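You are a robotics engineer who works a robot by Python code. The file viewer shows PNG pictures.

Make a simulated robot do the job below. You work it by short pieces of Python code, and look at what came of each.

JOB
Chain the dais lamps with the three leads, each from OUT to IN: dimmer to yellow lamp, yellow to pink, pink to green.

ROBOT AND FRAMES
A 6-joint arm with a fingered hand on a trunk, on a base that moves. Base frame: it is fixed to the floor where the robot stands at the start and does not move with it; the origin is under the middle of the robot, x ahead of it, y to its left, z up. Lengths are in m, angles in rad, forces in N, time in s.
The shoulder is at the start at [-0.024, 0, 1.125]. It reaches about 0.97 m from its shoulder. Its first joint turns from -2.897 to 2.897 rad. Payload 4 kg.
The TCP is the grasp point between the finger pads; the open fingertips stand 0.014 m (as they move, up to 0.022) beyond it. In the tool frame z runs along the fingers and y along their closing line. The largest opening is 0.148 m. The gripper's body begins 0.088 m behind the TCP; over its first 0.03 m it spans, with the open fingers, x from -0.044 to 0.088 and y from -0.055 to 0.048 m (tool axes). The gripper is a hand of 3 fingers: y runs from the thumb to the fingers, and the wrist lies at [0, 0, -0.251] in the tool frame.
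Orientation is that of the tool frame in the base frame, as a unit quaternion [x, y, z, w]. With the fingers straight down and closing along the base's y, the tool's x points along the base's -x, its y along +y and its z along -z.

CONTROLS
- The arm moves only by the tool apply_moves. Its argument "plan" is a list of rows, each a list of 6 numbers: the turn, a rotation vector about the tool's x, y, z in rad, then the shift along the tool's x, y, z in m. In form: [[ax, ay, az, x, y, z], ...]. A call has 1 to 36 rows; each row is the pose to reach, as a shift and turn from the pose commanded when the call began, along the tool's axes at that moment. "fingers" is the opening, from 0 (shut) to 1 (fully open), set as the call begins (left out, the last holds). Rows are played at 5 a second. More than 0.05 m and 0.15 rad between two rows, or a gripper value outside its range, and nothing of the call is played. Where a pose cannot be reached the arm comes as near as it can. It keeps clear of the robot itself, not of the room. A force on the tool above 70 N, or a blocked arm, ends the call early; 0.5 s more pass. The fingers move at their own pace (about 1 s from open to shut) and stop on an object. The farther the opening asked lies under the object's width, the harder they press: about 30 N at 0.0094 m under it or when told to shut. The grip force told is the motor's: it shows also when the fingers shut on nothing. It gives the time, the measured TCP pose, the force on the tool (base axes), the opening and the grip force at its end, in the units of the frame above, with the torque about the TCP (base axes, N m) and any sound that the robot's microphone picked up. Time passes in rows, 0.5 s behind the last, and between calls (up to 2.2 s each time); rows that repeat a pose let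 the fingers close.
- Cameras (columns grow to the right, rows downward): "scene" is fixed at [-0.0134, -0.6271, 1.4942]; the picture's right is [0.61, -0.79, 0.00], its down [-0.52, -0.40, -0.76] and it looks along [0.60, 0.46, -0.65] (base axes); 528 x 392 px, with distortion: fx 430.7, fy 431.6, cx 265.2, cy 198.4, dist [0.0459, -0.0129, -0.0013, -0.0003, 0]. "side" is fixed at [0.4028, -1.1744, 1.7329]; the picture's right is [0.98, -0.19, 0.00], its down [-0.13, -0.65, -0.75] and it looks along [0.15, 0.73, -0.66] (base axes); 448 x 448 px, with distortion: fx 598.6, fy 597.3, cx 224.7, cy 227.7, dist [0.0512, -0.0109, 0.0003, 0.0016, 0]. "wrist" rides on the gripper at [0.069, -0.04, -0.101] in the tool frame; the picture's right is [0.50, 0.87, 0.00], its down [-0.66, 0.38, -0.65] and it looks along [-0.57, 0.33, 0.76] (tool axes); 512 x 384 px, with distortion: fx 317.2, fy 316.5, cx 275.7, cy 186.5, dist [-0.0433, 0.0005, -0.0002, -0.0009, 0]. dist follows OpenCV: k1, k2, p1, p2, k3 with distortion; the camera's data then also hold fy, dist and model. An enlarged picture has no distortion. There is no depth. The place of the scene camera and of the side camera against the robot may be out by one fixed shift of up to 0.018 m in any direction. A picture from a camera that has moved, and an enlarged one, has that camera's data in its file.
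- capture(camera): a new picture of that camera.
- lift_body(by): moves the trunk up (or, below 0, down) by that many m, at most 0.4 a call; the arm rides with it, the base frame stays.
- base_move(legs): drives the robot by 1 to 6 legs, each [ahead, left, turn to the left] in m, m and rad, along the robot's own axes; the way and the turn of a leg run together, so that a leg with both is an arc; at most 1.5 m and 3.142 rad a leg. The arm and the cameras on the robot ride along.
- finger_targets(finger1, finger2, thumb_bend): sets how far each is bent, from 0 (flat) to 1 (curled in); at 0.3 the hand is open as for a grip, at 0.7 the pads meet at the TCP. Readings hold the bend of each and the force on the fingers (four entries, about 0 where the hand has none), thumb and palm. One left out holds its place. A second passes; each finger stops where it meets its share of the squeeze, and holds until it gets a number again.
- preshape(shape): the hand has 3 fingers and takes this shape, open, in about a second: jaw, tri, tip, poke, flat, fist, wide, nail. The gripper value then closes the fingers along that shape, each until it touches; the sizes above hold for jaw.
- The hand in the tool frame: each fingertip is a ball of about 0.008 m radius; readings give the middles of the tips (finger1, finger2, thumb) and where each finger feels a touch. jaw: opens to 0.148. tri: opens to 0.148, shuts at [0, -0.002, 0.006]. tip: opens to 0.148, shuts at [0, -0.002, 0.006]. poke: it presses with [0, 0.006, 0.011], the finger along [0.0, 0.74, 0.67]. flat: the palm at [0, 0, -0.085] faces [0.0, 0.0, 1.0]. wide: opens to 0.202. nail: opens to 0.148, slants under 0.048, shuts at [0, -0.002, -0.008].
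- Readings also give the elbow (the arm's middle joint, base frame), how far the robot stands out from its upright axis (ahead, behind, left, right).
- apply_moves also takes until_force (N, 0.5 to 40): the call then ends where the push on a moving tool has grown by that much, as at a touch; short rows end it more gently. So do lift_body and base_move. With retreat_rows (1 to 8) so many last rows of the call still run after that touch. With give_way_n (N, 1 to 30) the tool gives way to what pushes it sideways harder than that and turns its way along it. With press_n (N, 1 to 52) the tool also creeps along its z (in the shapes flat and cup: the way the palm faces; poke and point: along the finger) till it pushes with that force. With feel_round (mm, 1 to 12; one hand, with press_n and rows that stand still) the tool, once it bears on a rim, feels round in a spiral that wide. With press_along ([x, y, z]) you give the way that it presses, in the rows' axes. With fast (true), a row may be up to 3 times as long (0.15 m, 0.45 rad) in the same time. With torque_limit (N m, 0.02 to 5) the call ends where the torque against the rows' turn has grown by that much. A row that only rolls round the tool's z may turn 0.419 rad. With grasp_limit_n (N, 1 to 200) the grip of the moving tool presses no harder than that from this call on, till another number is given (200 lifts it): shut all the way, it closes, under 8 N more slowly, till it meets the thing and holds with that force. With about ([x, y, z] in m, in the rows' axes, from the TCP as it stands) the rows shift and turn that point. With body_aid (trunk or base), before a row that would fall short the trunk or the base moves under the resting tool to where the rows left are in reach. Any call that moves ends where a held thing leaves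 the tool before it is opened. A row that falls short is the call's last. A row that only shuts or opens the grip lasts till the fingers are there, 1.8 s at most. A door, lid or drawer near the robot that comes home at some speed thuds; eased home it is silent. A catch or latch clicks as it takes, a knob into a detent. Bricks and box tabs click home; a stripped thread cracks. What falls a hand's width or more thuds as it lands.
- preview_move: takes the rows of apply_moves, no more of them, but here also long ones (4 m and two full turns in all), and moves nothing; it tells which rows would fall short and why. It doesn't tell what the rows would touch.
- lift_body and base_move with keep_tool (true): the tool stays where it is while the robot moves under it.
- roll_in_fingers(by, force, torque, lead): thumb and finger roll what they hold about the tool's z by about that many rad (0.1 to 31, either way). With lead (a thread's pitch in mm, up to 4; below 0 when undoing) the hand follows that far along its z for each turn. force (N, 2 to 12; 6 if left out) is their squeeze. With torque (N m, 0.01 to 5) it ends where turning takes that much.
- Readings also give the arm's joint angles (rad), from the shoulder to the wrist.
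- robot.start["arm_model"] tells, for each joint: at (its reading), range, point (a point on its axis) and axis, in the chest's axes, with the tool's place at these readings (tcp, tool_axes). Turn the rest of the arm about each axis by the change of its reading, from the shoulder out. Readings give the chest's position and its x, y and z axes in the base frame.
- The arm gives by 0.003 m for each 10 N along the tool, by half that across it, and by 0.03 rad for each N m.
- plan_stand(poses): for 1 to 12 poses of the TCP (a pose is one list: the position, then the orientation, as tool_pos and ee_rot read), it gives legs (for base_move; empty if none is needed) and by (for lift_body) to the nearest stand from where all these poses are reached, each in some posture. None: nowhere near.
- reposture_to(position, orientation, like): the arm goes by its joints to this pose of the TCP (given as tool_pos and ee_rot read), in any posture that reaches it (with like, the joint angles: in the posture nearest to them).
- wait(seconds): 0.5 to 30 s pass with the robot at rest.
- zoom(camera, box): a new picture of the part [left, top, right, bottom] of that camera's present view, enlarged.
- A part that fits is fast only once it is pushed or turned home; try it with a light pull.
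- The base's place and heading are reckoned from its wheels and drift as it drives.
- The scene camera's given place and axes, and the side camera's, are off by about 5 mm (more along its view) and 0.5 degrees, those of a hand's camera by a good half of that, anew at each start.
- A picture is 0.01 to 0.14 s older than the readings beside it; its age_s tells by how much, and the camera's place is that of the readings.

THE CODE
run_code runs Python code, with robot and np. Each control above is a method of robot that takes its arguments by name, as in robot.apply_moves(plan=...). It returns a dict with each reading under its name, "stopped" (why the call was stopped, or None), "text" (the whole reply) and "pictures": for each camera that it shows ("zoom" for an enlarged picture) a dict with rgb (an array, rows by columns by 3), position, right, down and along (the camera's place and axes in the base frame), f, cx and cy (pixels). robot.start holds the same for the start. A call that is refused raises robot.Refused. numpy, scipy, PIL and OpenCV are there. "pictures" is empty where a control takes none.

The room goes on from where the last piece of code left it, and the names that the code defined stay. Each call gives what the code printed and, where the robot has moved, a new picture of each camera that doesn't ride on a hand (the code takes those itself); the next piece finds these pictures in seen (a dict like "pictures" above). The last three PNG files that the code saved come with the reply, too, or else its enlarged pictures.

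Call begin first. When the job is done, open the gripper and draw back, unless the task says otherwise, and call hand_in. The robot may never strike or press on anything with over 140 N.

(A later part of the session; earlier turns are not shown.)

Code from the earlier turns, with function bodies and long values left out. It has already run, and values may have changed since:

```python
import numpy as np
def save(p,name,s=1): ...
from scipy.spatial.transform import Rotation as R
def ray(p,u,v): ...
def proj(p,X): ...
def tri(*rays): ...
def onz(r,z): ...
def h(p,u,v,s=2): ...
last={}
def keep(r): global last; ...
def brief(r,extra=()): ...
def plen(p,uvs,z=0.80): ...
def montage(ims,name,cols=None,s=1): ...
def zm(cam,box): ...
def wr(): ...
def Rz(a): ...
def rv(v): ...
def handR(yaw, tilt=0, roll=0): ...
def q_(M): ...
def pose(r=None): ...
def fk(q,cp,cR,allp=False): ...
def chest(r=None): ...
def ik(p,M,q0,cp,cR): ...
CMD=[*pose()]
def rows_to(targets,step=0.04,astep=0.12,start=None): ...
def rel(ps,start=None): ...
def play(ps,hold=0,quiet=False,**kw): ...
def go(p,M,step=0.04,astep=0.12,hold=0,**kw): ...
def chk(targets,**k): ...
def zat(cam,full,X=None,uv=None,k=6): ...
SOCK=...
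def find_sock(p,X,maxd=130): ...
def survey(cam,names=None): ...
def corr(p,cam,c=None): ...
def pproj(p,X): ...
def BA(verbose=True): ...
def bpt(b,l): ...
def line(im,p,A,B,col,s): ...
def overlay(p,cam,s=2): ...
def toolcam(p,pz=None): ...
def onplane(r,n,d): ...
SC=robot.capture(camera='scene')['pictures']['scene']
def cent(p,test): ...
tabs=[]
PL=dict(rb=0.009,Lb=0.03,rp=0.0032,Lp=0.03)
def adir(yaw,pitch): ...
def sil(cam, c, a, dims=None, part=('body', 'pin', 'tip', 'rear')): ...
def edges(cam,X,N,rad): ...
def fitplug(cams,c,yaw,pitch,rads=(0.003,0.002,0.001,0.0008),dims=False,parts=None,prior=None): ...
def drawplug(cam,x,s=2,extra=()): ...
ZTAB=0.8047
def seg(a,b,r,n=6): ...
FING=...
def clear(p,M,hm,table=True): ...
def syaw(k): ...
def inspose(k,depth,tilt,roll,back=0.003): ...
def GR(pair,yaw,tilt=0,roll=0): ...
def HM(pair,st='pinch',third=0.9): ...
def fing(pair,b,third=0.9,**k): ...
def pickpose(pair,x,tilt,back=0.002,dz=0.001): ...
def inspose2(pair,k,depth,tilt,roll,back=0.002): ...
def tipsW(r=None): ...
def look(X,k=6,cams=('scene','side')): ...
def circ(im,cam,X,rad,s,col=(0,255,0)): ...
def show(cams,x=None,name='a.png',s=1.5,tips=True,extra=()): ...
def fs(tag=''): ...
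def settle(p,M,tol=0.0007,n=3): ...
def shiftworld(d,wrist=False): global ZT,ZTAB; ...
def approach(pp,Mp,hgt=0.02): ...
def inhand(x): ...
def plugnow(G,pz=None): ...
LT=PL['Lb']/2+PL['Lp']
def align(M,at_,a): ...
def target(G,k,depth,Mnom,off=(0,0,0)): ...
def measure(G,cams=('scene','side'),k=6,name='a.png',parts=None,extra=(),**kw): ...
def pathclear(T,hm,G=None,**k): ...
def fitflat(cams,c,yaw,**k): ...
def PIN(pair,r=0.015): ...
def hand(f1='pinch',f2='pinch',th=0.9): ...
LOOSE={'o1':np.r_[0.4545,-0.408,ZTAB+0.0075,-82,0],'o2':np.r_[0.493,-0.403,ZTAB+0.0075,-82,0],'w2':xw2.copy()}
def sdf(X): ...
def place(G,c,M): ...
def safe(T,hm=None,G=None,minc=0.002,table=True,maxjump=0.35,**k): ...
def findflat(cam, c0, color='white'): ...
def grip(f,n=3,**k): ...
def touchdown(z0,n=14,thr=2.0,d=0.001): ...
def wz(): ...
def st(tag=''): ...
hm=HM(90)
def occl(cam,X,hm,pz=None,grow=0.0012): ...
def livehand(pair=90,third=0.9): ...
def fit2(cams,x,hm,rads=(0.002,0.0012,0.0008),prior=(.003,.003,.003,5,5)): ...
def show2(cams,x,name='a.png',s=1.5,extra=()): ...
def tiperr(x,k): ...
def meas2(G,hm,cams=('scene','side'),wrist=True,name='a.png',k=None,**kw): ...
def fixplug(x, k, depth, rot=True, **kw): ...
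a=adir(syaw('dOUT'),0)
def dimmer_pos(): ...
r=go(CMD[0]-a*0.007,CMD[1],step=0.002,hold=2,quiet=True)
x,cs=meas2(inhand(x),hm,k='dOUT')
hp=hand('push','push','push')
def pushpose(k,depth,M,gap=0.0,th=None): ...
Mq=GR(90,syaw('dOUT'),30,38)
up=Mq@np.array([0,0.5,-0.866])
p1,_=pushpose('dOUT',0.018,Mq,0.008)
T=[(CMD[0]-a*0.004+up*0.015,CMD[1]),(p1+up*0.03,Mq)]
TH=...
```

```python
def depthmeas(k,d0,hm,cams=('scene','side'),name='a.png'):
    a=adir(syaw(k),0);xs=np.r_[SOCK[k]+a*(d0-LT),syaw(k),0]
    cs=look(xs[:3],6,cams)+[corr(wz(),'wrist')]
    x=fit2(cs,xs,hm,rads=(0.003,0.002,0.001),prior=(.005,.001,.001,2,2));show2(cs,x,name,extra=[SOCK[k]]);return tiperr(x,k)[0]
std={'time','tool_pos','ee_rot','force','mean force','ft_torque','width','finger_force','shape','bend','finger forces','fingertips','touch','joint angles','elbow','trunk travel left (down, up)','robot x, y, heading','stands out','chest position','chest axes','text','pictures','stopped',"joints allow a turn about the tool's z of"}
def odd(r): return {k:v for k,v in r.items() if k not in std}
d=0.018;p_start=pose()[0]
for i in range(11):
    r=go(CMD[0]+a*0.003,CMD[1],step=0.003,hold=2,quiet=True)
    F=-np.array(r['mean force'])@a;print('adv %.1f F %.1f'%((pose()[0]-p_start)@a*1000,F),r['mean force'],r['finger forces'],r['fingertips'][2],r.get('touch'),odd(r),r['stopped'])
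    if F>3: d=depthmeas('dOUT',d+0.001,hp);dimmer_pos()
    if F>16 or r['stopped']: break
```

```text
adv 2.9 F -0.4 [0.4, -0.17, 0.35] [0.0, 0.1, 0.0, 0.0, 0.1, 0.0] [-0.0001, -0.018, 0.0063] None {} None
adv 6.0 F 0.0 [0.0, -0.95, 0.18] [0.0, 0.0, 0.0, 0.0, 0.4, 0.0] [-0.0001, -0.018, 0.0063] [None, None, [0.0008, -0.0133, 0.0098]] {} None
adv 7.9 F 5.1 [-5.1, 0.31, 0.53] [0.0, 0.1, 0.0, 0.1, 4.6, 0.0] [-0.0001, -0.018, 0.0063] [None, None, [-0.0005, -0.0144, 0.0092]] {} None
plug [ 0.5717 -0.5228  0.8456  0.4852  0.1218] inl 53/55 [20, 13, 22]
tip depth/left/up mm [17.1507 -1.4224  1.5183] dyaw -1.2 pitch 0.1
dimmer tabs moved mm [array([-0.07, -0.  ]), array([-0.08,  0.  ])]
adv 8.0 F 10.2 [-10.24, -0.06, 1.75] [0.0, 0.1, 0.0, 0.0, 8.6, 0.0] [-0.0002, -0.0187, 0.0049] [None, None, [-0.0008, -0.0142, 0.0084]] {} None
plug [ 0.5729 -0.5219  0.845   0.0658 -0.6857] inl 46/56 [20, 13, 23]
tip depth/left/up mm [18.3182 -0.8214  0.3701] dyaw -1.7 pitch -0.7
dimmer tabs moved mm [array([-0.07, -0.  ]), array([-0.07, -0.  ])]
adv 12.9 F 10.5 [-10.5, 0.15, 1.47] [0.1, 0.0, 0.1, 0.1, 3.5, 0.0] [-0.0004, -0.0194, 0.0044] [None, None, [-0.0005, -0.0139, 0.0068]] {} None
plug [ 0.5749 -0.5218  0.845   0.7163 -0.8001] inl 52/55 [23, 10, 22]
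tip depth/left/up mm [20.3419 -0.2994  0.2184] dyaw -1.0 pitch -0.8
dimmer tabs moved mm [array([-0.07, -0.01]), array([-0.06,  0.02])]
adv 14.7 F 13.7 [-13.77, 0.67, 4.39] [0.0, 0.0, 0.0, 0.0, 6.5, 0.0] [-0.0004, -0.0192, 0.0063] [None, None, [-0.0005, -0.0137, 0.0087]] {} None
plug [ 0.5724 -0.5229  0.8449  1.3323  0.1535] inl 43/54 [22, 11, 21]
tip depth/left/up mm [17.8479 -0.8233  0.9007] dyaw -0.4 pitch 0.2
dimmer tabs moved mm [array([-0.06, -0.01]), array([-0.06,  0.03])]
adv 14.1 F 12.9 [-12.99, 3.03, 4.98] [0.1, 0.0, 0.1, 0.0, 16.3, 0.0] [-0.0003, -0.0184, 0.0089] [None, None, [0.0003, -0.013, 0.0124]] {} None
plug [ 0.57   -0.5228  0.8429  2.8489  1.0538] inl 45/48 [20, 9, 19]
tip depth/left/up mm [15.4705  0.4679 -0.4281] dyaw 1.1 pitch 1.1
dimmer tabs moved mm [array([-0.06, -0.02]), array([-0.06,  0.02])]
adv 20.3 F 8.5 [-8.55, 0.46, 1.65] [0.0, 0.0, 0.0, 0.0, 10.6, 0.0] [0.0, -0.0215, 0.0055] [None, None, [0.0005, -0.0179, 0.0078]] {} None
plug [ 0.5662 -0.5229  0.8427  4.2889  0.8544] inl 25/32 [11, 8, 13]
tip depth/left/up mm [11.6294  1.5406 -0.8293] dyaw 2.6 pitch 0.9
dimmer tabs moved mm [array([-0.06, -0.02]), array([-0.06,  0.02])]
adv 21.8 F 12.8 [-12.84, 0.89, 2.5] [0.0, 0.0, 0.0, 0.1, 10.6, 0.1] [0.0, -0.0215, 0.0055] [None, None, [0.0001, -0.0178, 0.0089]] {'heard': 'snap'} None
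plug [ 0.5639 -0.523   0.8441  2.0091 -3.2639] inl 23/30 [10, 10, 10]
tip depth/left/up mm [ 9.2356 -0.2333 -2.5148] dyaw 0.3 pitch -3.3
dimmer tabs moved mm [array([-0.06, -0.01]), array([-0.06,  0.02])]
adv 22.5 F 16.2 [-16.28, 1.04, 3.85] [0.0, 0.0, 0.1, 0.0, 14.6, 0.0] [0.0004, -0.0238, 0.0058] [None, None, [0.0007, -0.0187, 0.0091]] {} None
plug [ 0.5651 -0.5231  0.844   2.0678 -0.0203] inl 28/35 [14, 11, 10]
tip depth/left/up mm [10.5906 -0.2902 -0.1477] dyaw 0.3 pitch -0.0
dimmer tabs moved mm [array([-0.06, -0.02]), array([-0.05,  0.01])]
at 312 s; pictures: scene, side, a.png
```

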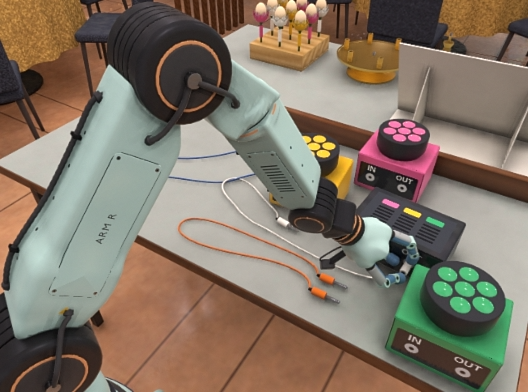

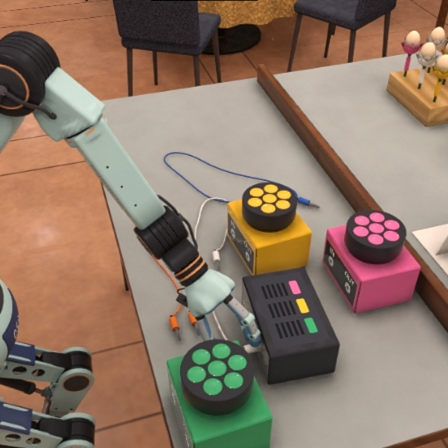

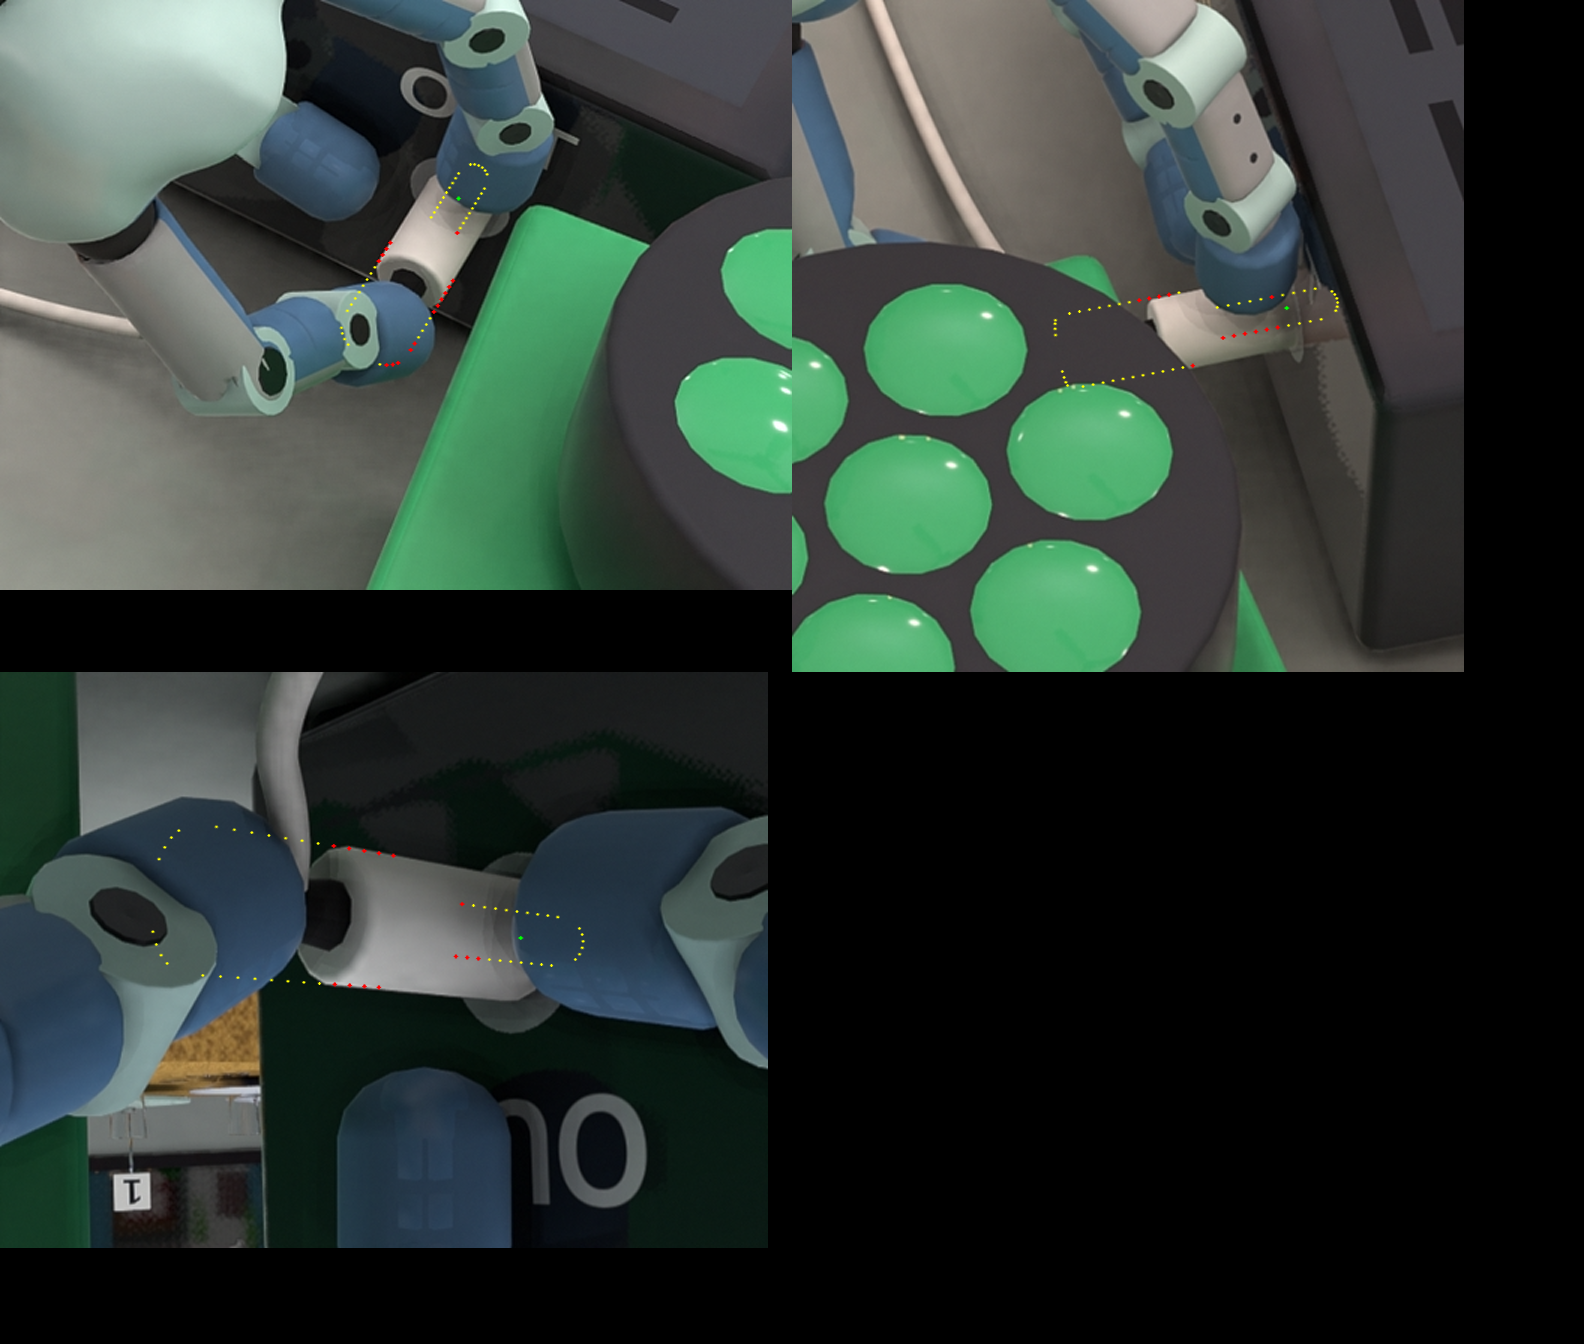

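```python
print(r['text'][-400:])
go(CMD[0]-a*0.016,CMD[1],step=0.004,hold=1,quiet=True);brief(last);CMD[:]=pose()
T=[(CMD[0]+up*0.04,Mq),(np.array([0.52,-0.42,0.96]),GR(90,-10,15,25)),(np.array([0.47,-0.25,1.05]),GR(90,-40,0,10))]
safe(T,hp,step=0.02,astep=0.08)
xs=np.r_[SOCK['dOUT']+a*(0.029-LT),syaw('dOUT'),0]
cs=look(xs[:3],6);x=fit2(cs,xs,hp);tiperr(x,'dOUT');show2(cs,x)
cs=look([0.55,-0.2,0.82],2.2);show(cs,None,'b.png',tips=False)
```

```text
326, 0.361, 0.0, 2.089, -2.22, 0.375, 1.635]
elbow: [0.2621, -0.3028, 1.3127]
joints allow a turn about the tool's z of: [1.396, -4.712]
trunk travel left (down, up): [-0.16, 0.157]
robot x, y, heading: [0.0787, -0.2489, 0.006]
stands out: [0.52, 0.316, 0.354, 0.293]
chest position: [0.0082, -0.2494, 1.0174]
chest axes: [[0.9816, 0.0027, -0.1907], [-0.0028, 1.0, -0.0002], [0.1907, 0.0008, 0.9816]]
t 313.3 pos [0.5641, -0.5157, 0.8549] q [0.575, 0.714, -0.042, 0.398] F [-1.0, -0.4, -0.2] T [0.01, 0.0, 0.0] w 0.0149 ff 0.4 stop None
chk err 0.0000 jump 0.57 min|j6| 0.37 [-0.08  0.03  0.    1.66 -0.14  1.38  0.82]
path clearance (np.float64(0.0118), 'thd', 'g', array([ 0.564, -0.513,  0.859]))
NOT SAFE, not moving
plug [ 0.5847 -0.5218  0.844   2.3233 -0.4202] inl 31/32 [19, 13]
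tip depth/left/up mm [30.1876  0.6404 -0.4599] dyaw 0.6 pitch -0.4
at 313 s; pictures: scene, side, a.png, b.png
```

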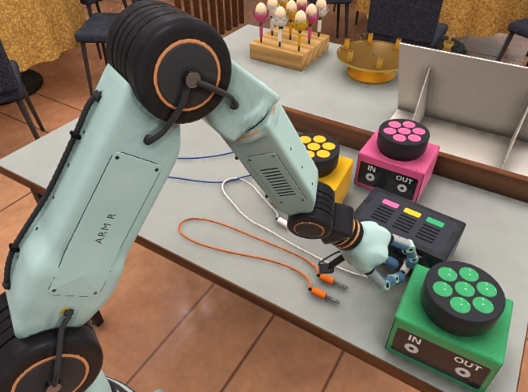

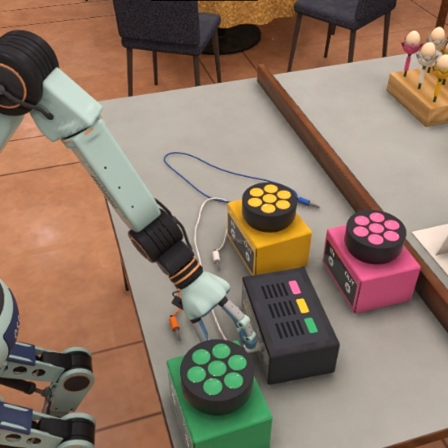

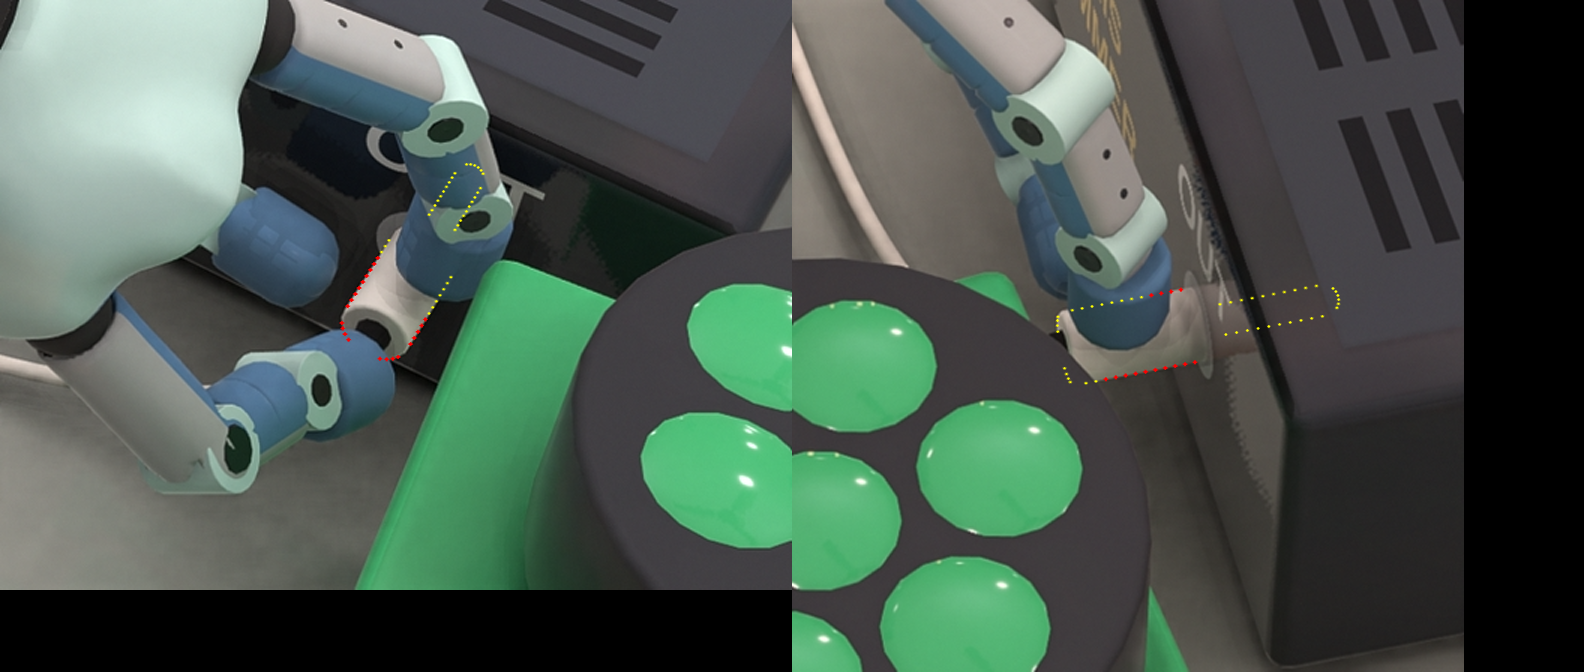

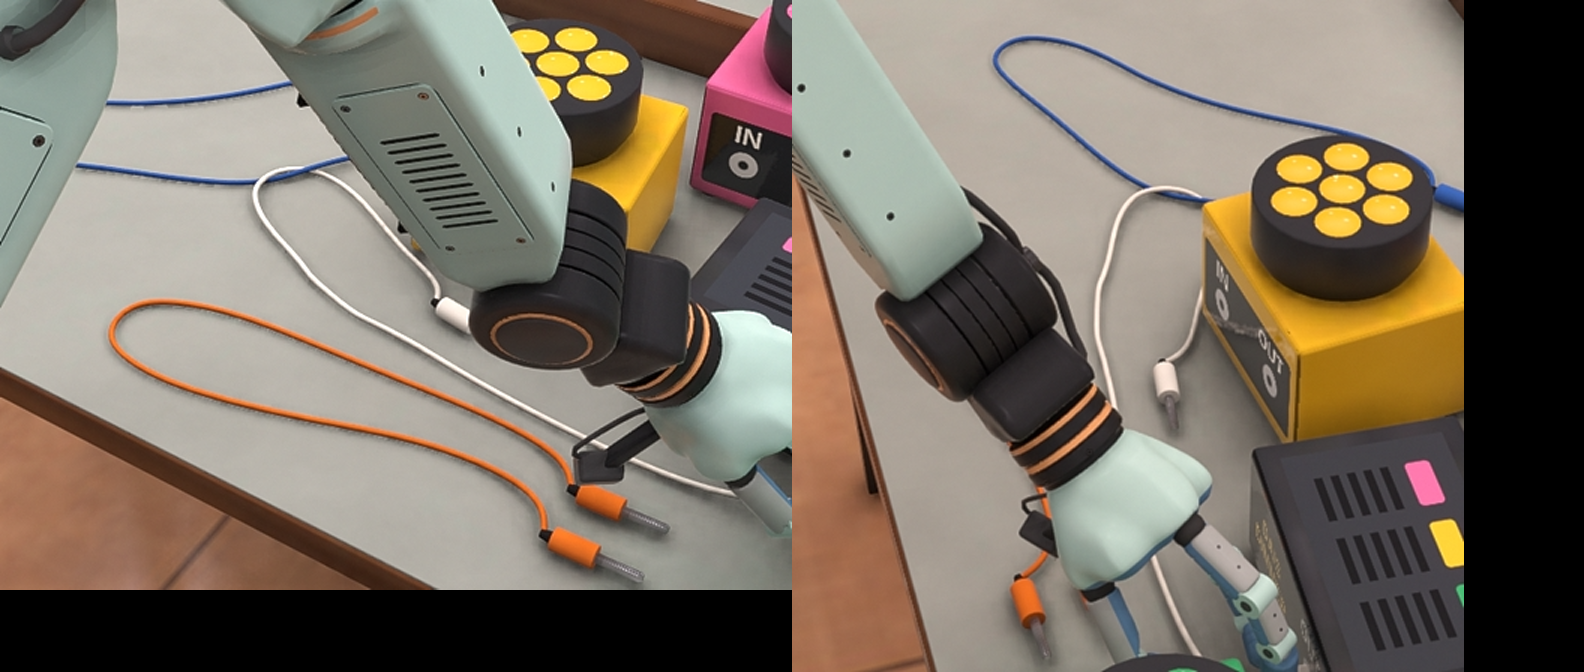

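```python
PL.update(Lb=0.028,Lp=0.030);LT=PL['Lb']/2+PL['Lp']
def safe(T,hm=None,G=None,minc=0.002,table=True,maxjump=0.35,step=0.03,astep=0.1,**k):
    e,j=chk(T,step=step,astep=astep);pc=pathclear(T,hm,G,table=table) if hm is not None else 1
    ok=e<1e-3 and j<maxjump and pc>minc
    if not ok: print('NOT SAFE, not moving');return None
    return play(rows_to(T,step,astep),**k)
LOOSE['w1']=np.r_[SOCK['dOUT']+a*(0.03-LT),syaw('dOUT'),0]
CMD[:]=pose();L0=LOOSE.pop('w1')
T=[(CMD[0]-a*0.006,CMD[1]),(CMD[0]-a*0.006+up*0.04,Mq),(np.array([0.52,-0.42,0.96]),GR(90,0,15,25)),(np.array([0.47,-0.25,1.02]),GR(90,30,0,0))]
if safe(T,hp,step=0.012,astep=0.06):
    r=keep(robot.lift_body(by=-0.12,keep_tool=True));print(r['text']);CMD[:]=pose()
LOOSE['w1']=L0
cs=look(LOOSE['w2'][:3],6);xw2=fitflat(cs,LOOSE['w2'][:3],-95);show(cs,xw2,tips=False)
w2_=LOOSE.pop('w2')
def rev(x): return np.r_[x[:3],x[3]+180,0]
def pickpose(pair,x,tilt,back=0.0,dz=0.0015,roll=0):
    M=GR(pair,x[3],tilt,roll);c=x[:3]-adir(x[3],0)*back+[0,0,dz];return c-M@PIN(pair),M
for tilt in(20,30,40):
    for roll in(0,6): print(tilt,roll,clear(*pickpose(90,rev(xw2),tilt,roll=roll),HM(90,'open'),False),clear(*pickpose(210,xw2,tilt,roll=-roll),HM(210,'open',0.8),False))
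```

```text
chk err 0.0000 jump 0.22 min|j6| 0.34 [ 0.   -0.03  0.    1.82  0.    1.16 -0.52]
path clearance (np.float64(0.0091), 'thd', 'g', array([ 0.561, -0.516,  0.855]))
t 320.0 pos [0.4709, -0.2503, 1.0213] q [0.503, 0.864, 0.0, 0.001] F [0.3, 0.7, 0.0] T [0.02, -0.03, -0.03] w 0.0134 ff 0.2 stop None
   joint angles [0.003, -0.028, 0.0, 1.813, 0.0, 1.164, -0.52]
time: 322.4
tool_pos: [0.4711, -0.2501, 1.0218]
ee_rot: [0.503, 0.864, 0.0, 0.001]
force: [-0.3, -0.7, -0.2]
ft_torque: [0.02, 0.01, -0.03]
width: 0.0134
finger_force: 0.1
shape: fingers
bend: [0.64, 0.64, 0.65]
finger forces: [0.0, 0.1, 0.0, 0.0, 0.1, 0.0]
fingertips: [[0.0171, 0.0104, 0.0062], [-0.0162, 0.0109, 0.006], [-0.0001, -0.0122, 0.0039]]
joint angles: [0.005, -0.169, 0.0, 1.559, 0.002, 1.511, -0.52]
elbow: [0.1267, -0.2487, 1.255]
trunk travel left (down, up): [-0.04, 0.277]
robot x, y, heading: [0.0788, -0.2489, 0.006]
stands out: [0.451, 0.313, 0.353, 0.26]
chest position: [0.03, -0.2505, 0.8907]
chest axes: [[0.971, 0.0028, -0.2392], [-0.0029, 1.0, 0.0], [0.2392, 0.0007, 0.971]]
plug c [ 0.5694 -0.2387  0.8087] yaw -93.2 pitch 0.0 inl 112/115 []
20 0 (np.float64(-0.007), 'f2p', 'y') (np.float64(-0.0107), 'palm', 'y')
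20 6 (np.float64(-0.0008), 'f2p', 'y') (np.float64(-0.0012), 'palm', 'y')
30 0 (np.float64(-0.0045), 'f2p', 'y') (np.float64(-0.0145), 'palm', 'y')
30 6 (np.float64(0.0016), 'f2p', 'y') (np.float64(-0.006), 'palm', 'y')
40 0 (np.float64(-0.0021), 'f2p', 'y') (np.float64(-0.0139), 'palm', 'y')
40 6 (np.float64(0.0037), 'f2p', 'y') (np.float64(-0.0093), 'palm', 'y')
at 322 s; pictures: scene, side, a.png
```

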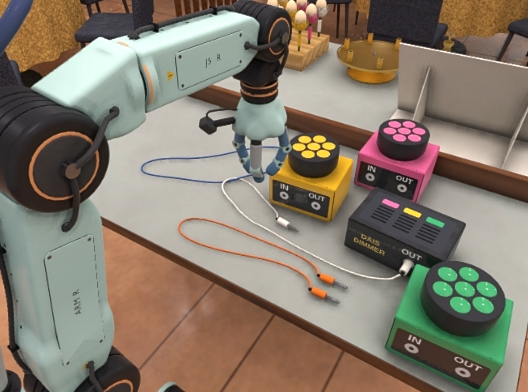

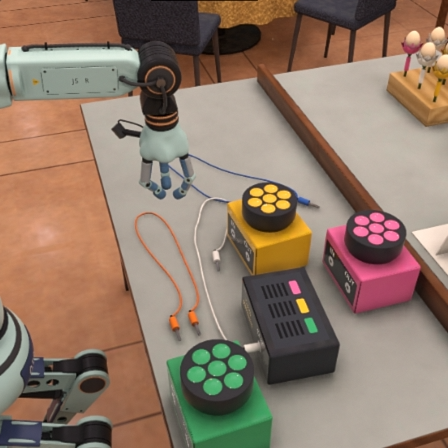

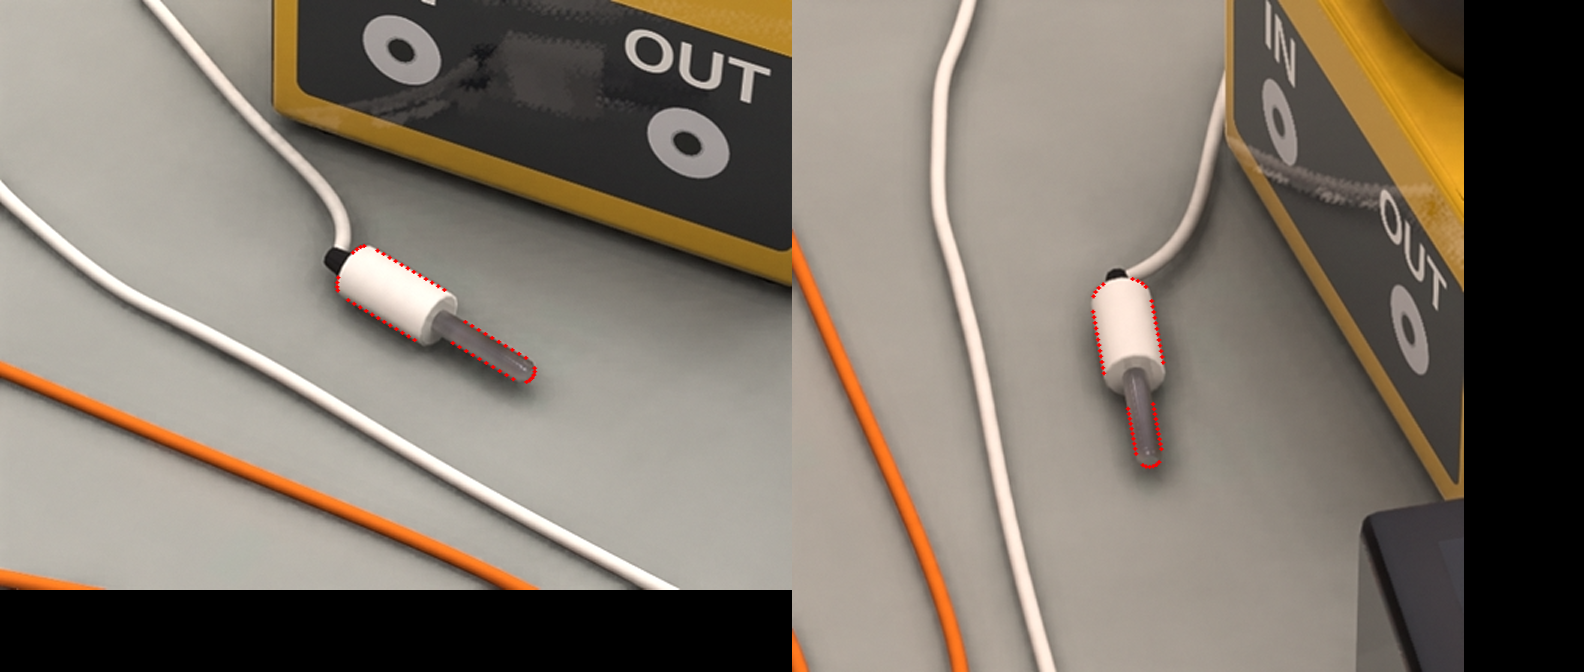

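```python
FING['open']=[(0.035,-0.095),(0.052,-0.048),(0.039,-0.019),(0.0245,0.006)]
for tilt in(0,5,10):
    print(tilt,[clear(*pickpose(210,xw2,tilt,back=-0.002,dz=0.0035,roll=-roll),HM(210,'open',0.8),False) for roll in(3,6,9)])
def cable_px(cam,uvs,s=1.5): return np.array([onz(h(cam,*uv,s),ZTAB+0.002) for uv in uvs])[:,:2]
print(cable_px(cs[0],[(0,185),(120,295),(300,385),(500,495),(670,585)]),cable_px(cs[0],[(0,370),(250,462),(520,587)]),cable_px(cs[0],[(343,240),(330,195),(250,110),(150,0)]))
```

```text
0 [(np.float64(0.0033), 'f2p', 'y'), (np.float64(0.0063), 'f2p', 'y'), (np.float64(0.0093), 'f2p', 'y')]
5 [(np.float64(0.0022), 'f2p', 'y'), (np.float64(0.0052), 'f2p', 'y'), (np.float64(0.0083), 'f2p', 'y')]
10 [(np.float64(0.0011), 'f2p', 'y'), (np.float64(0.0041), 'f2p', 'y'), (np.float64(0.0072), 'f2p', 'y')]
[[ 0.543  -0.1281]
 [ 0.5302 -0.1798]
 [ 0.533  -0.2359]
 [ 0.5332 -0.297 ]
 [ 0.5343 -0.3456]] [[ 0.4906 -0.1731]
 [ 0.5043 -0.2423]
 [ 0.5117 -0.3179]] [[ 0.5821 -0.2126]
 [ 0.5939 -0.1995]
 [ 0.6077 -0.1619]
 [ 0.6272 -0.1112]]
at 322 s; pictures: none, as the robot has not moved
```

```python
grip(0.23);fing(210,0.61,0.815);keep(robot.wait(seconds=1));fs();CMD[:]=pose()
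pp,Mp=pickpose(210,xw2,5,back=-0.001,dz=0.0035,roll=-5)
ho=HM(210,'open',0.8)
T=[(np.array([0.53,-0.24,0.95]),Mp),(pp+[-0.01,0,0.06],Mp),(pp+[0,0,0.02],Mp)]
Gn=(Mp.T@(xw2[:3]-pp),Mp.T@adir(xw2[3],0))
T2=[place(Gn,xw2[:3]+[-0.012,0,0.002],GR(210,xw2[3],5,-5)),place(Gn,[0.555,-0.237,xw2[2]+0.002],GR(210,-50,5,-5)),place(Gn,[0.558,-0.235,xw2[2]+0.002],GR(210,-10,5,-5))]
chk(T+[(pp,Mp)]+T2);pathclear(T+[(pp,Mp)]+T2,ho,table=False)
if safe(T,ho,hold=3):
    print(pose()[0]-CMD[0]);CMD[:]=pose()
    go(pp,Mp,step=0.005,until_force=3,hold=2);print(tipsW())
    for b in (0.64,0.655,0.665,0.672):
        fing(210,b,None);fs(str(b));print('    ',last['force'],last.get('touch'))
        if max(last['finger forces'])>4: break
    cs=look(xw2[:3],6);show(cs,xw2)
```

```text
325.3 [0.81, 0.61, 0.61] [[-0.0076, -0.004, -0.0104], [-0.0223, 0.0118, 0.0061], [0.0004, -0.0248, 0.0061]] [0.1, 0.0, 0.0, 0.0, 0.0, 0.0] 0.0121 0.0 None
chk err 0.0000 jump 0.14 min|j6| 0.86 [ 0.01  0.09  0.    1.82  0.09  0.89 -1.97]
path clearance (np.float64(0.004), 'f2p', 'y', array([ 0.569, -0.232,  0.838]))
chk err 0.0000 jump 0.07 min|j6| 1.00 [-0.09  0.13  0.    1.71 -0.14  1.   -0.3 ]
path clearance (np.float64(0.004), 'f2p', 'y', array([ 0.569, -0.232,  0.838]))
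t 327.9 pos [0.5697, -0.2325, 0.8365] q [0.522, 0.851, -0.017, 0.057] F [0.1, -0.7, 0.4] T [0.01, 0.0, -0.01] w 0.0121 ff 0.0 stop None
   joint angles [-0.091, 0.134, 0.0, 1.696, -0.138, 1.002, -0.309]
[ 0.0004 -0.0008 -0.001 ]
t 329.2 pos [0.5681, -0.2287, 0.8171] q [0.524, 0.849, -0.019, 0.061] F [0.2, -1.1, 0.0] T [-0.01, 0.01, -0.04] w 0.0121 ff 0.1 stop None
   joint angles [-0.098, 0.148, 0.0, 1.735, -0.155, 0.949, -0.281]
[[ 0.567  -0.2362  0.8282]
 [ 0.589  -0.2438  0.8142]
 [ 0.5463 -0.2401  0.8102]]
0.64 330.1 [0.81, 0.64, 0.64] [[-0.0076, -0.004, -0.0104], [-0.0168, 0.0096, 0.0055], [-0.0003, -0.0184, 0.0058]] [0.0, 0.0, 0.0, 0.1, 0.0, 0.0] 0.0079 0.0 None
     [0.2, 0.2, 1.0] None
0.655 331.0 [0.81, 0.65, 0.65] [[-0.0076, -0.004, -0.0104], [-0.0151, 0.0093, 0.0057], [0.0, -0.0172, 0.0056]] [0.1, 0.0, 0.1, 0.0, 0.0, 0.0] 0.0068 0.0 None
     [-0.2, -0.1, 0.6] None
0.665 332.3 [0.81, 0.66, 0.67] [[-0.0076, -0.004, -0.0104], [-0.0125, 0.0079, 0.0059], [0.0001, -0.0143, 0.0057]] [0.1, 1.5, 0.0, 0.0, 1.6, 0.1] 0.0046 1.5 None
     [-0.9, -0.2, 0.3] [None, [-0.01, 0.0033, 0.0087], [-0.003, -0.0075, 0.0073]]
0.672 333.2 [0.81, 0.65, 0.7] [[-0.0076, -0.004, -0.0104], [-0.0119, 0.009, 0.0077], [0.0003, -0.0113, 0.0073]] [0.1, 5.6, 0.1, 0.0, 7.5, 0.0] 0.0047 6.9 None
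     [-1.2, -0.4, 4.1] [None, [-0.0087, 0.0053, 0.011], [-0.0021, -0.0062, 0.0093]]
at 333 s; pictures: scene, side, a.png
```

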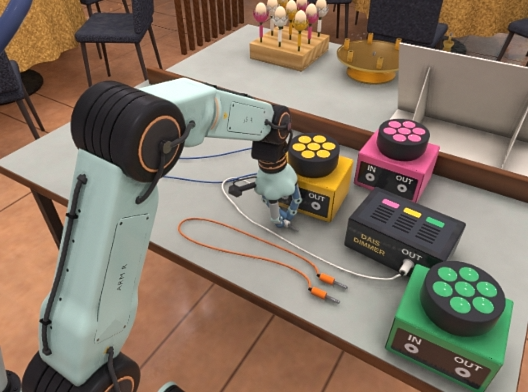

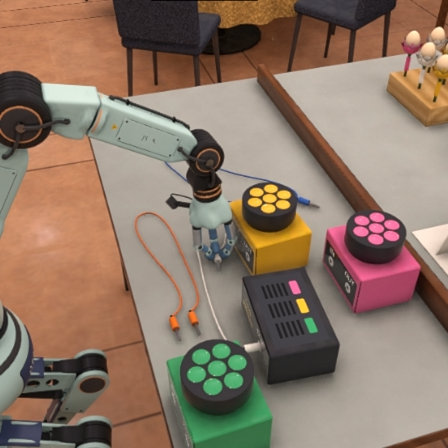

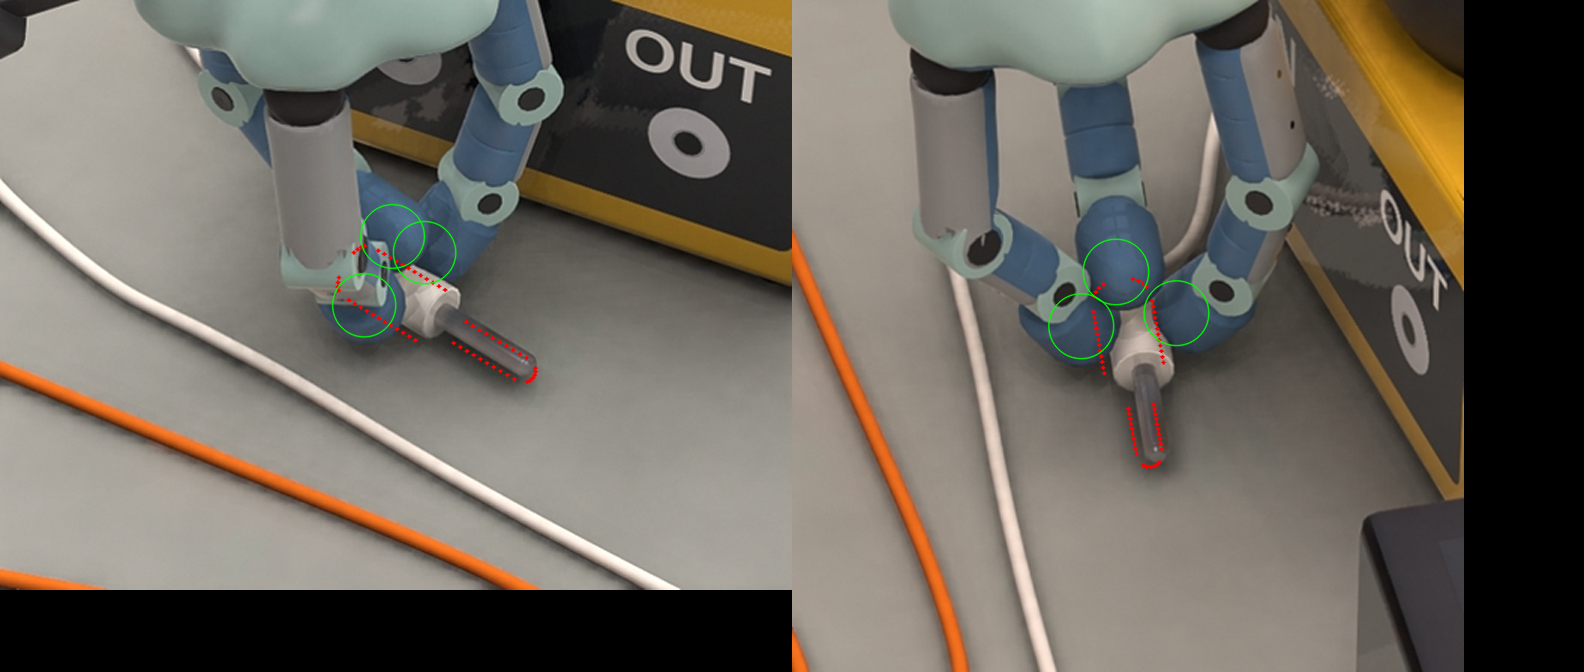

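```python
def st(tag=''): print(tag,last['time'],last['fingertips'],last['finger forces'],last.get('touch'),last['stopped'])
dz=np.array([0,0,0.002])
T2=[(CMD[0]+[0,0,0.004],CMD[1])]+[(p+dz,M) for p,M in T2]
for t_ in T2:
    r=safe([t_],HM(210,'pinch',0.8),table=False,step=0.005,astep=0.06,quiet=True);st()
    if r is None or r['stopped']: break
if r and not r['stopped']:
    go(CMD[0]-[0,0,0.005],CMD[1],step=0.002,until_force=2.5,hold=1);st()
fing(210,0.61,None);CMD[:]=pose()
safe([(CMD[0]+[-0.005,0,0.03],CMD[1]),(np.array([0.50,-0.2,0.95]),GR(90,60,0,0))],ho,table=False)
cs=look([0.56,-0.235,0.81],5);show(cs,None,tips=False)
```

```text
chk err 0.0000 jump 0.01 min|j6| 0.96 [-0.09  0.15  0.    1.73 -0.15  0.96 -0.29]
path clearance (np.float64(0.0075), 'f2p', 'y', array([ 0.569, -0.232,  0.822]))
 333.8 [[-0.0076, -0.004, -0.0104], [-0.0119, 0.009, 0.0077], [-0.0002, -0.0104, 0.0065]] [0.0, 4.7, 0.0, 0.0, 5.0, 0.0] [None, [-0.0093, 0.0048, 0.0111], [-0.0028, -0.0059, 0.0088]] None
chk err 0.0000 jump 0.01 min|j6| 0.94 [-0.1   0.12  0.    1.77 -0.15  0.94 -0.28]
path clearance (np.float64(0.0114), 'f2p', 'y', array([ 0.565, -0.232,  0.822]))
 334.7 [[-0.0076, -0.004, -0.0104], [-0.0119, 0.009, 0.0077], [-0.0002, -0.0104, 0.0065]] [0.0, 4.6, 0.0, 0.0, 4.8, 0.1] [None, [-0.009, 0.0053, 0.0113], [-0.0032, -0.0064, 0.0085]] None
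chk err 0.0000 jump 0.07 min|j6| 0.87 [-0.05  0.07  0.    1.84 -0.04  0.87 -1.15]
path clearance (np.float64(0.0144), 'f2p', 'y', array([ 0.553, -0.232,  0.822]))
 337.7 [[-0.0076, -0.004, -0.0104], [-0.012, 0.0068, 0.0077], [0.0, -0.0095, 0.0064]] [0.1, 5.5, 0.0, 0.0, 5.2, 0.0] [None, [-0.0095, 0.0043, 0.0117], [-0.0042, -0.0083, 0.0112]] None
chk err 0.0000 jump 0.07 min|j6| 0.87 [ 0.01  0.08  0.    1.82  0.09  0.9  -1.97]
path clearance (np.float64(0.0156), 'f2p', 'y', array([ 0.55 , -0.232,  0.822]))
 340.5 [[-0.0076, -0.004, -0.0104], [-0.0128, 0.0059, 0.0078], [-0.0003, -0.0077, 0.0063]] [0.0, 6.3, 0.0, 0.0, 6.0, 0.0] [None, [-0.0107, 0.0037, 0.0124], [-0.0035, -0.0075, 0.0111]] None
STOP/short: stopped in row 3: the force on the tool changed by as much as was asked; the commanded pose now lies on the row's line, as far along as the tool got miss [-0.0024  0.0005  0.0061]
time: 341.5
t 341.5 pos [0.5486, -0.2337, 0.8226] q [-0.172, 0.983, 0.024, 0.056] F [-1.9, 0.2, 0.4] T [-0.01, 0.04, -0.01] w 0.0068 ff 0.2 stop stopped in row 3: the force on the tool changed by as much as was asked; the commanded pose now lies on the row's line, as far along as the tool got
   joint angles [0.005, 0.08, 0.0, 1.824, 0.091, 0.895, -1.972]
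 341.5 [[-0.0076, -0.004, -0.0104], [-0.013, 0.0076, 0.0034], [-0.0002, -0.0176, 0.0043]] [0.0, 0.0, 0.0, 0.0, 0.1, 0.1] None stopped in row 3: the force on the tool changed by as much as was asked; the commanded pose now lies on the row's line, as far along as the tool got
chk err 0.0000 jump 0.13 min|j6| 0.93 [-0.14 -0.07  0.    1.65 -0.03  1.33 -0.9 ]
path clearance (np.float64(0.0243), 'f2p', 'y', array([ 0.548, -0.234,  0.827]))
t 345.4 pos [0.5006, -0.1984, 0.9519] q [0.26, 0.966, 0.001, 0.001] F [-0.2, -0.4, 0.1] T [-0.03, 0.03, 0.0] w 0.0125 ff 0.0 stop None
   joint angles [-0.138, -0.07, 0.0, 1.642, -0.031, 1.33, -0.899]
at 345 s; pictures: scene, side, a.png
```

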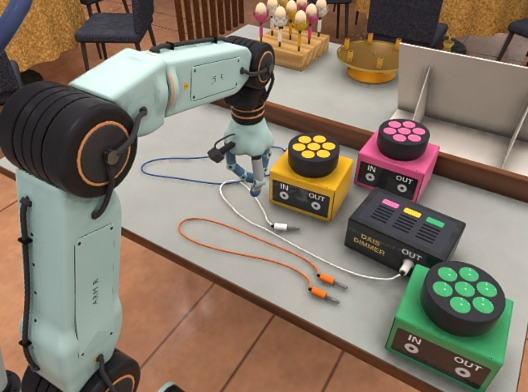

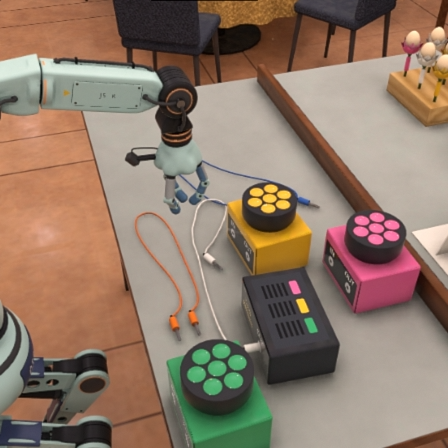

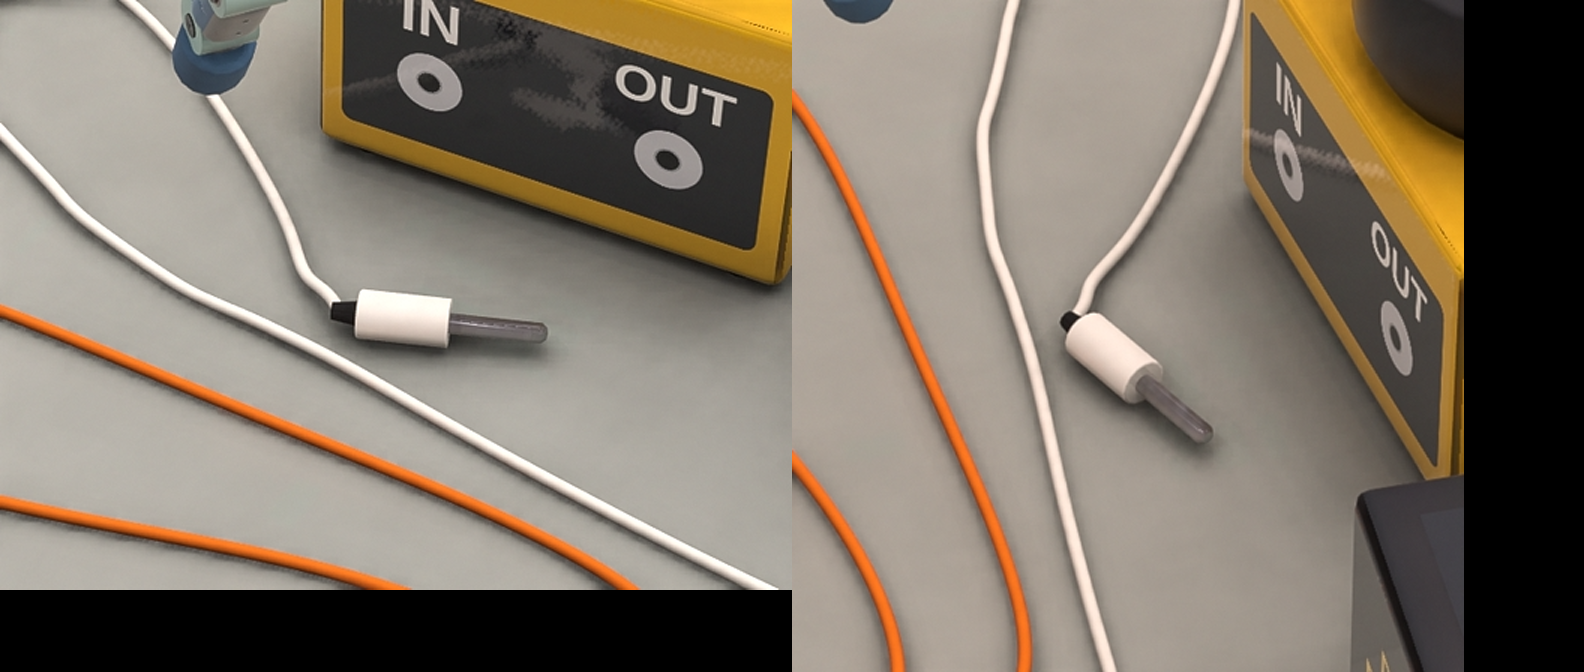

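```python
def pinch(pair=90,fmin=9.0,bs=(0.64,0.66,0.673,0.682,0.69,0.697),v=False):
    for b in bs:
        fing(pair,b,None)
        if v: fs(str(b))
        f=sorted(last['finger forces'])[-2:]
        if min(f)>fmin: break
    st('pinched %.3f'%b);print('   F',last['force'])
def approach(pp,Mp,hgt=0.02):
    play(rows_to([(pp+[0,0,hgt],Mp)],0.02),hold=4,quiet=True);keep(robot.wait(seconds=0.5))
    print('hover err',(pose()[0]-CMD[0])*1000,R.from_matrix(CMD[1].T@pose()[1]).as_rotvec());CMD[:]=pose()
    go(pp+[0,0,0.006],Mp,step=0.005,until_force=4,hold=2,quiet=True)
    e=pose()[0]-CMD[0];e[2]=0
    if np.linalg.norm(e)>0.0012: CMD[0]=CMD[0]+e*0.7
    go(pp,Mp,step=0.003,until_force=4,hold=1,quiet=True)
    print('at',(pose()[0]-pp)*1000,last['force'],last['stopped'])
c=findflat(cs[0],[0.556,-0.241,0.81]);xp=fitflat(cs,c,-60,rads=(0.005,0.004,0.003,0.002,0.001));show(cs,xp,'b.png',tips=False)
grip(0.23);fing(90,0.61,0.88);keep(robot.wait(seconds=1));fs();CMD[:]=pose()
pp,Mp=pickpose(90,xp,30,back=0.001,dz=0.001)
G=(Mp.T@(xp[:3]-pp),Mp.T@adir(xp[3],0))
T=[(np.array([0.52,-0.2,0.93]),GR(90,-60,15)),(pp+[-0.01,0.01,0.05],Mp)]
T2=[place(G,[0.556,-0.233,xp[2]+0.005],GR(90,y_,30)) for y_ in(-40,-20,0,11)]
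chk(T+[(pp,Mp)]+T2);pathclear(T+[(pp,Mp)]+T2,HM(90,'open'),table=False)
if safe(T,HM(90,'open')):
    approach(pp,Mp);pinch()
    go(CMD[0]+[0,0,0.006],CMD[1],step=0.002,hold=1,quiet=True);st('lift');W0=[wz()]
    for t_ in T2[:2]:
        r=safe([t_],HM(90),table=False,step=0.004,astep=0.025,quiet=True,hold=2);st();print(last['ft_torque']);W0.append(wz())
        if r is None or r['stopped']: break
    montage(W0,'a.png',3)
```

```text
plug c [ 0.5543 -0.2418  0.8087] yaw -60.6 pitch -0.0 inl 110/116 []
 348.4 [0.61, 0.61, 0.89] [[0.021, 0.0128, 0.0063], [-0.0205, 0.0115, 0.0062], [-0.0001, 0.0191, -0.0222]] [0.0, 0.0, 0.0, 0.0, 0.1, 0.0] 0.0208 0.0 None
chk err 0.0000 jump 0.43 min|j6| 0.27 [ 0.03 -0.1   0.    2.21  0.4   0.3  -0.57]
path clearance (np.float64(0.0155), 'f1p', 'y', array([ 0.549, -0.233,  0.811]))
chk err 0.0000 jump 0.13 min|j6| 1.03 [-0.36  0.03  0.    1.9  -0.72  1.03  1.8 ]
path clearance (np.float64(0.0247), 'f1p', 'y', array([ 0.539, -0.223,  0.861]))
t 353.9 pos [0.5392, -0.2228, 0.8603] q [0.935, 0.245, 0.065, 0.248] F [-0.4, -0.6, 0.0] T [-0.02, 0.0, -0.03] w 0.0177 ff 0.1 stop None
   joint angles [-0.353, 0.028, 0.0, 1.899, -0.716, 1.021, 1.796]
hover err [ 1.3828 -1.3877 -1.0461] [ 0.0047  0.0025 -0.0014]
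at [-0.3172  0.4123 -0.8461] [0.7, 0.2, 0.5] None
pinched 0.690 364.1 [[0.0126, 0.0068, 0.0093], [-0.0114, 0.0116, 0.0092], [-0.0001, 0.0188, -0.0179]] [17.1, 9.3, 0.0, 0.1, 0.0, 0.1] [[0.0108, 0.0051, 0.0134], [-0.006, 0.0095, 0.0104], None] None
   F [1.1, -0.9, 8.2]
lift 365.4 [[0.005, 0.0064, 0.0056], [-0.0192, -0.0003, 0.0059], [0.0001, 0.0202, -0.0209]] [2.3, 2.2, 0.0, 0.1, 0.0, 0.0] [[-0.0013, 0.0035, 0.0084], [-0.0127, -0.0012, 0.0081], None] None
chk err 0.0000 jump 0.02 min|j6| 0.70 [-0.29  0.01  0.    2.07 -0.83  0.7   1.59]
path clearance (np.float64(0.0206), 'f1p', 'y', array([ 0.549, -0.232,  0.817]))
 369.3 [[0.0092, 0.0046, 0.0064], [-0.016, -0.0092, 0.0024], [0.0001, 0.0202, -0.0209]] [0.1, 0.6, 0.0, 0.0, 0.0, 0.0] [None, [-0.0142, -0.012, 0.0089], None] None
[-0.01, 0.0, 0.0]
chk err 0.0000 jump 0.04 min|j6| 0.45 [-0.19 -0.07  0.    2.17 -0.75  0.45  1.16]
path clearance (np.float64(0.0291), 'f1p', 'y', array([ 0.548, -0.227,  0.816]))
 372.9 [[0.0093, 0.0061, 0.0061], [-0.0145, -0.0096, 0.0028], [-0.0005, 0.0203, -0.0204]] [0.1, 0.3, 0.0, 0.1, 0.1, 0.0] [None, [-0.0142, -0.013, 0.0077], None] None
[0.01, 0.02, 0.0]
at 373 s; pictures: scene, side, b.png, a.png
```

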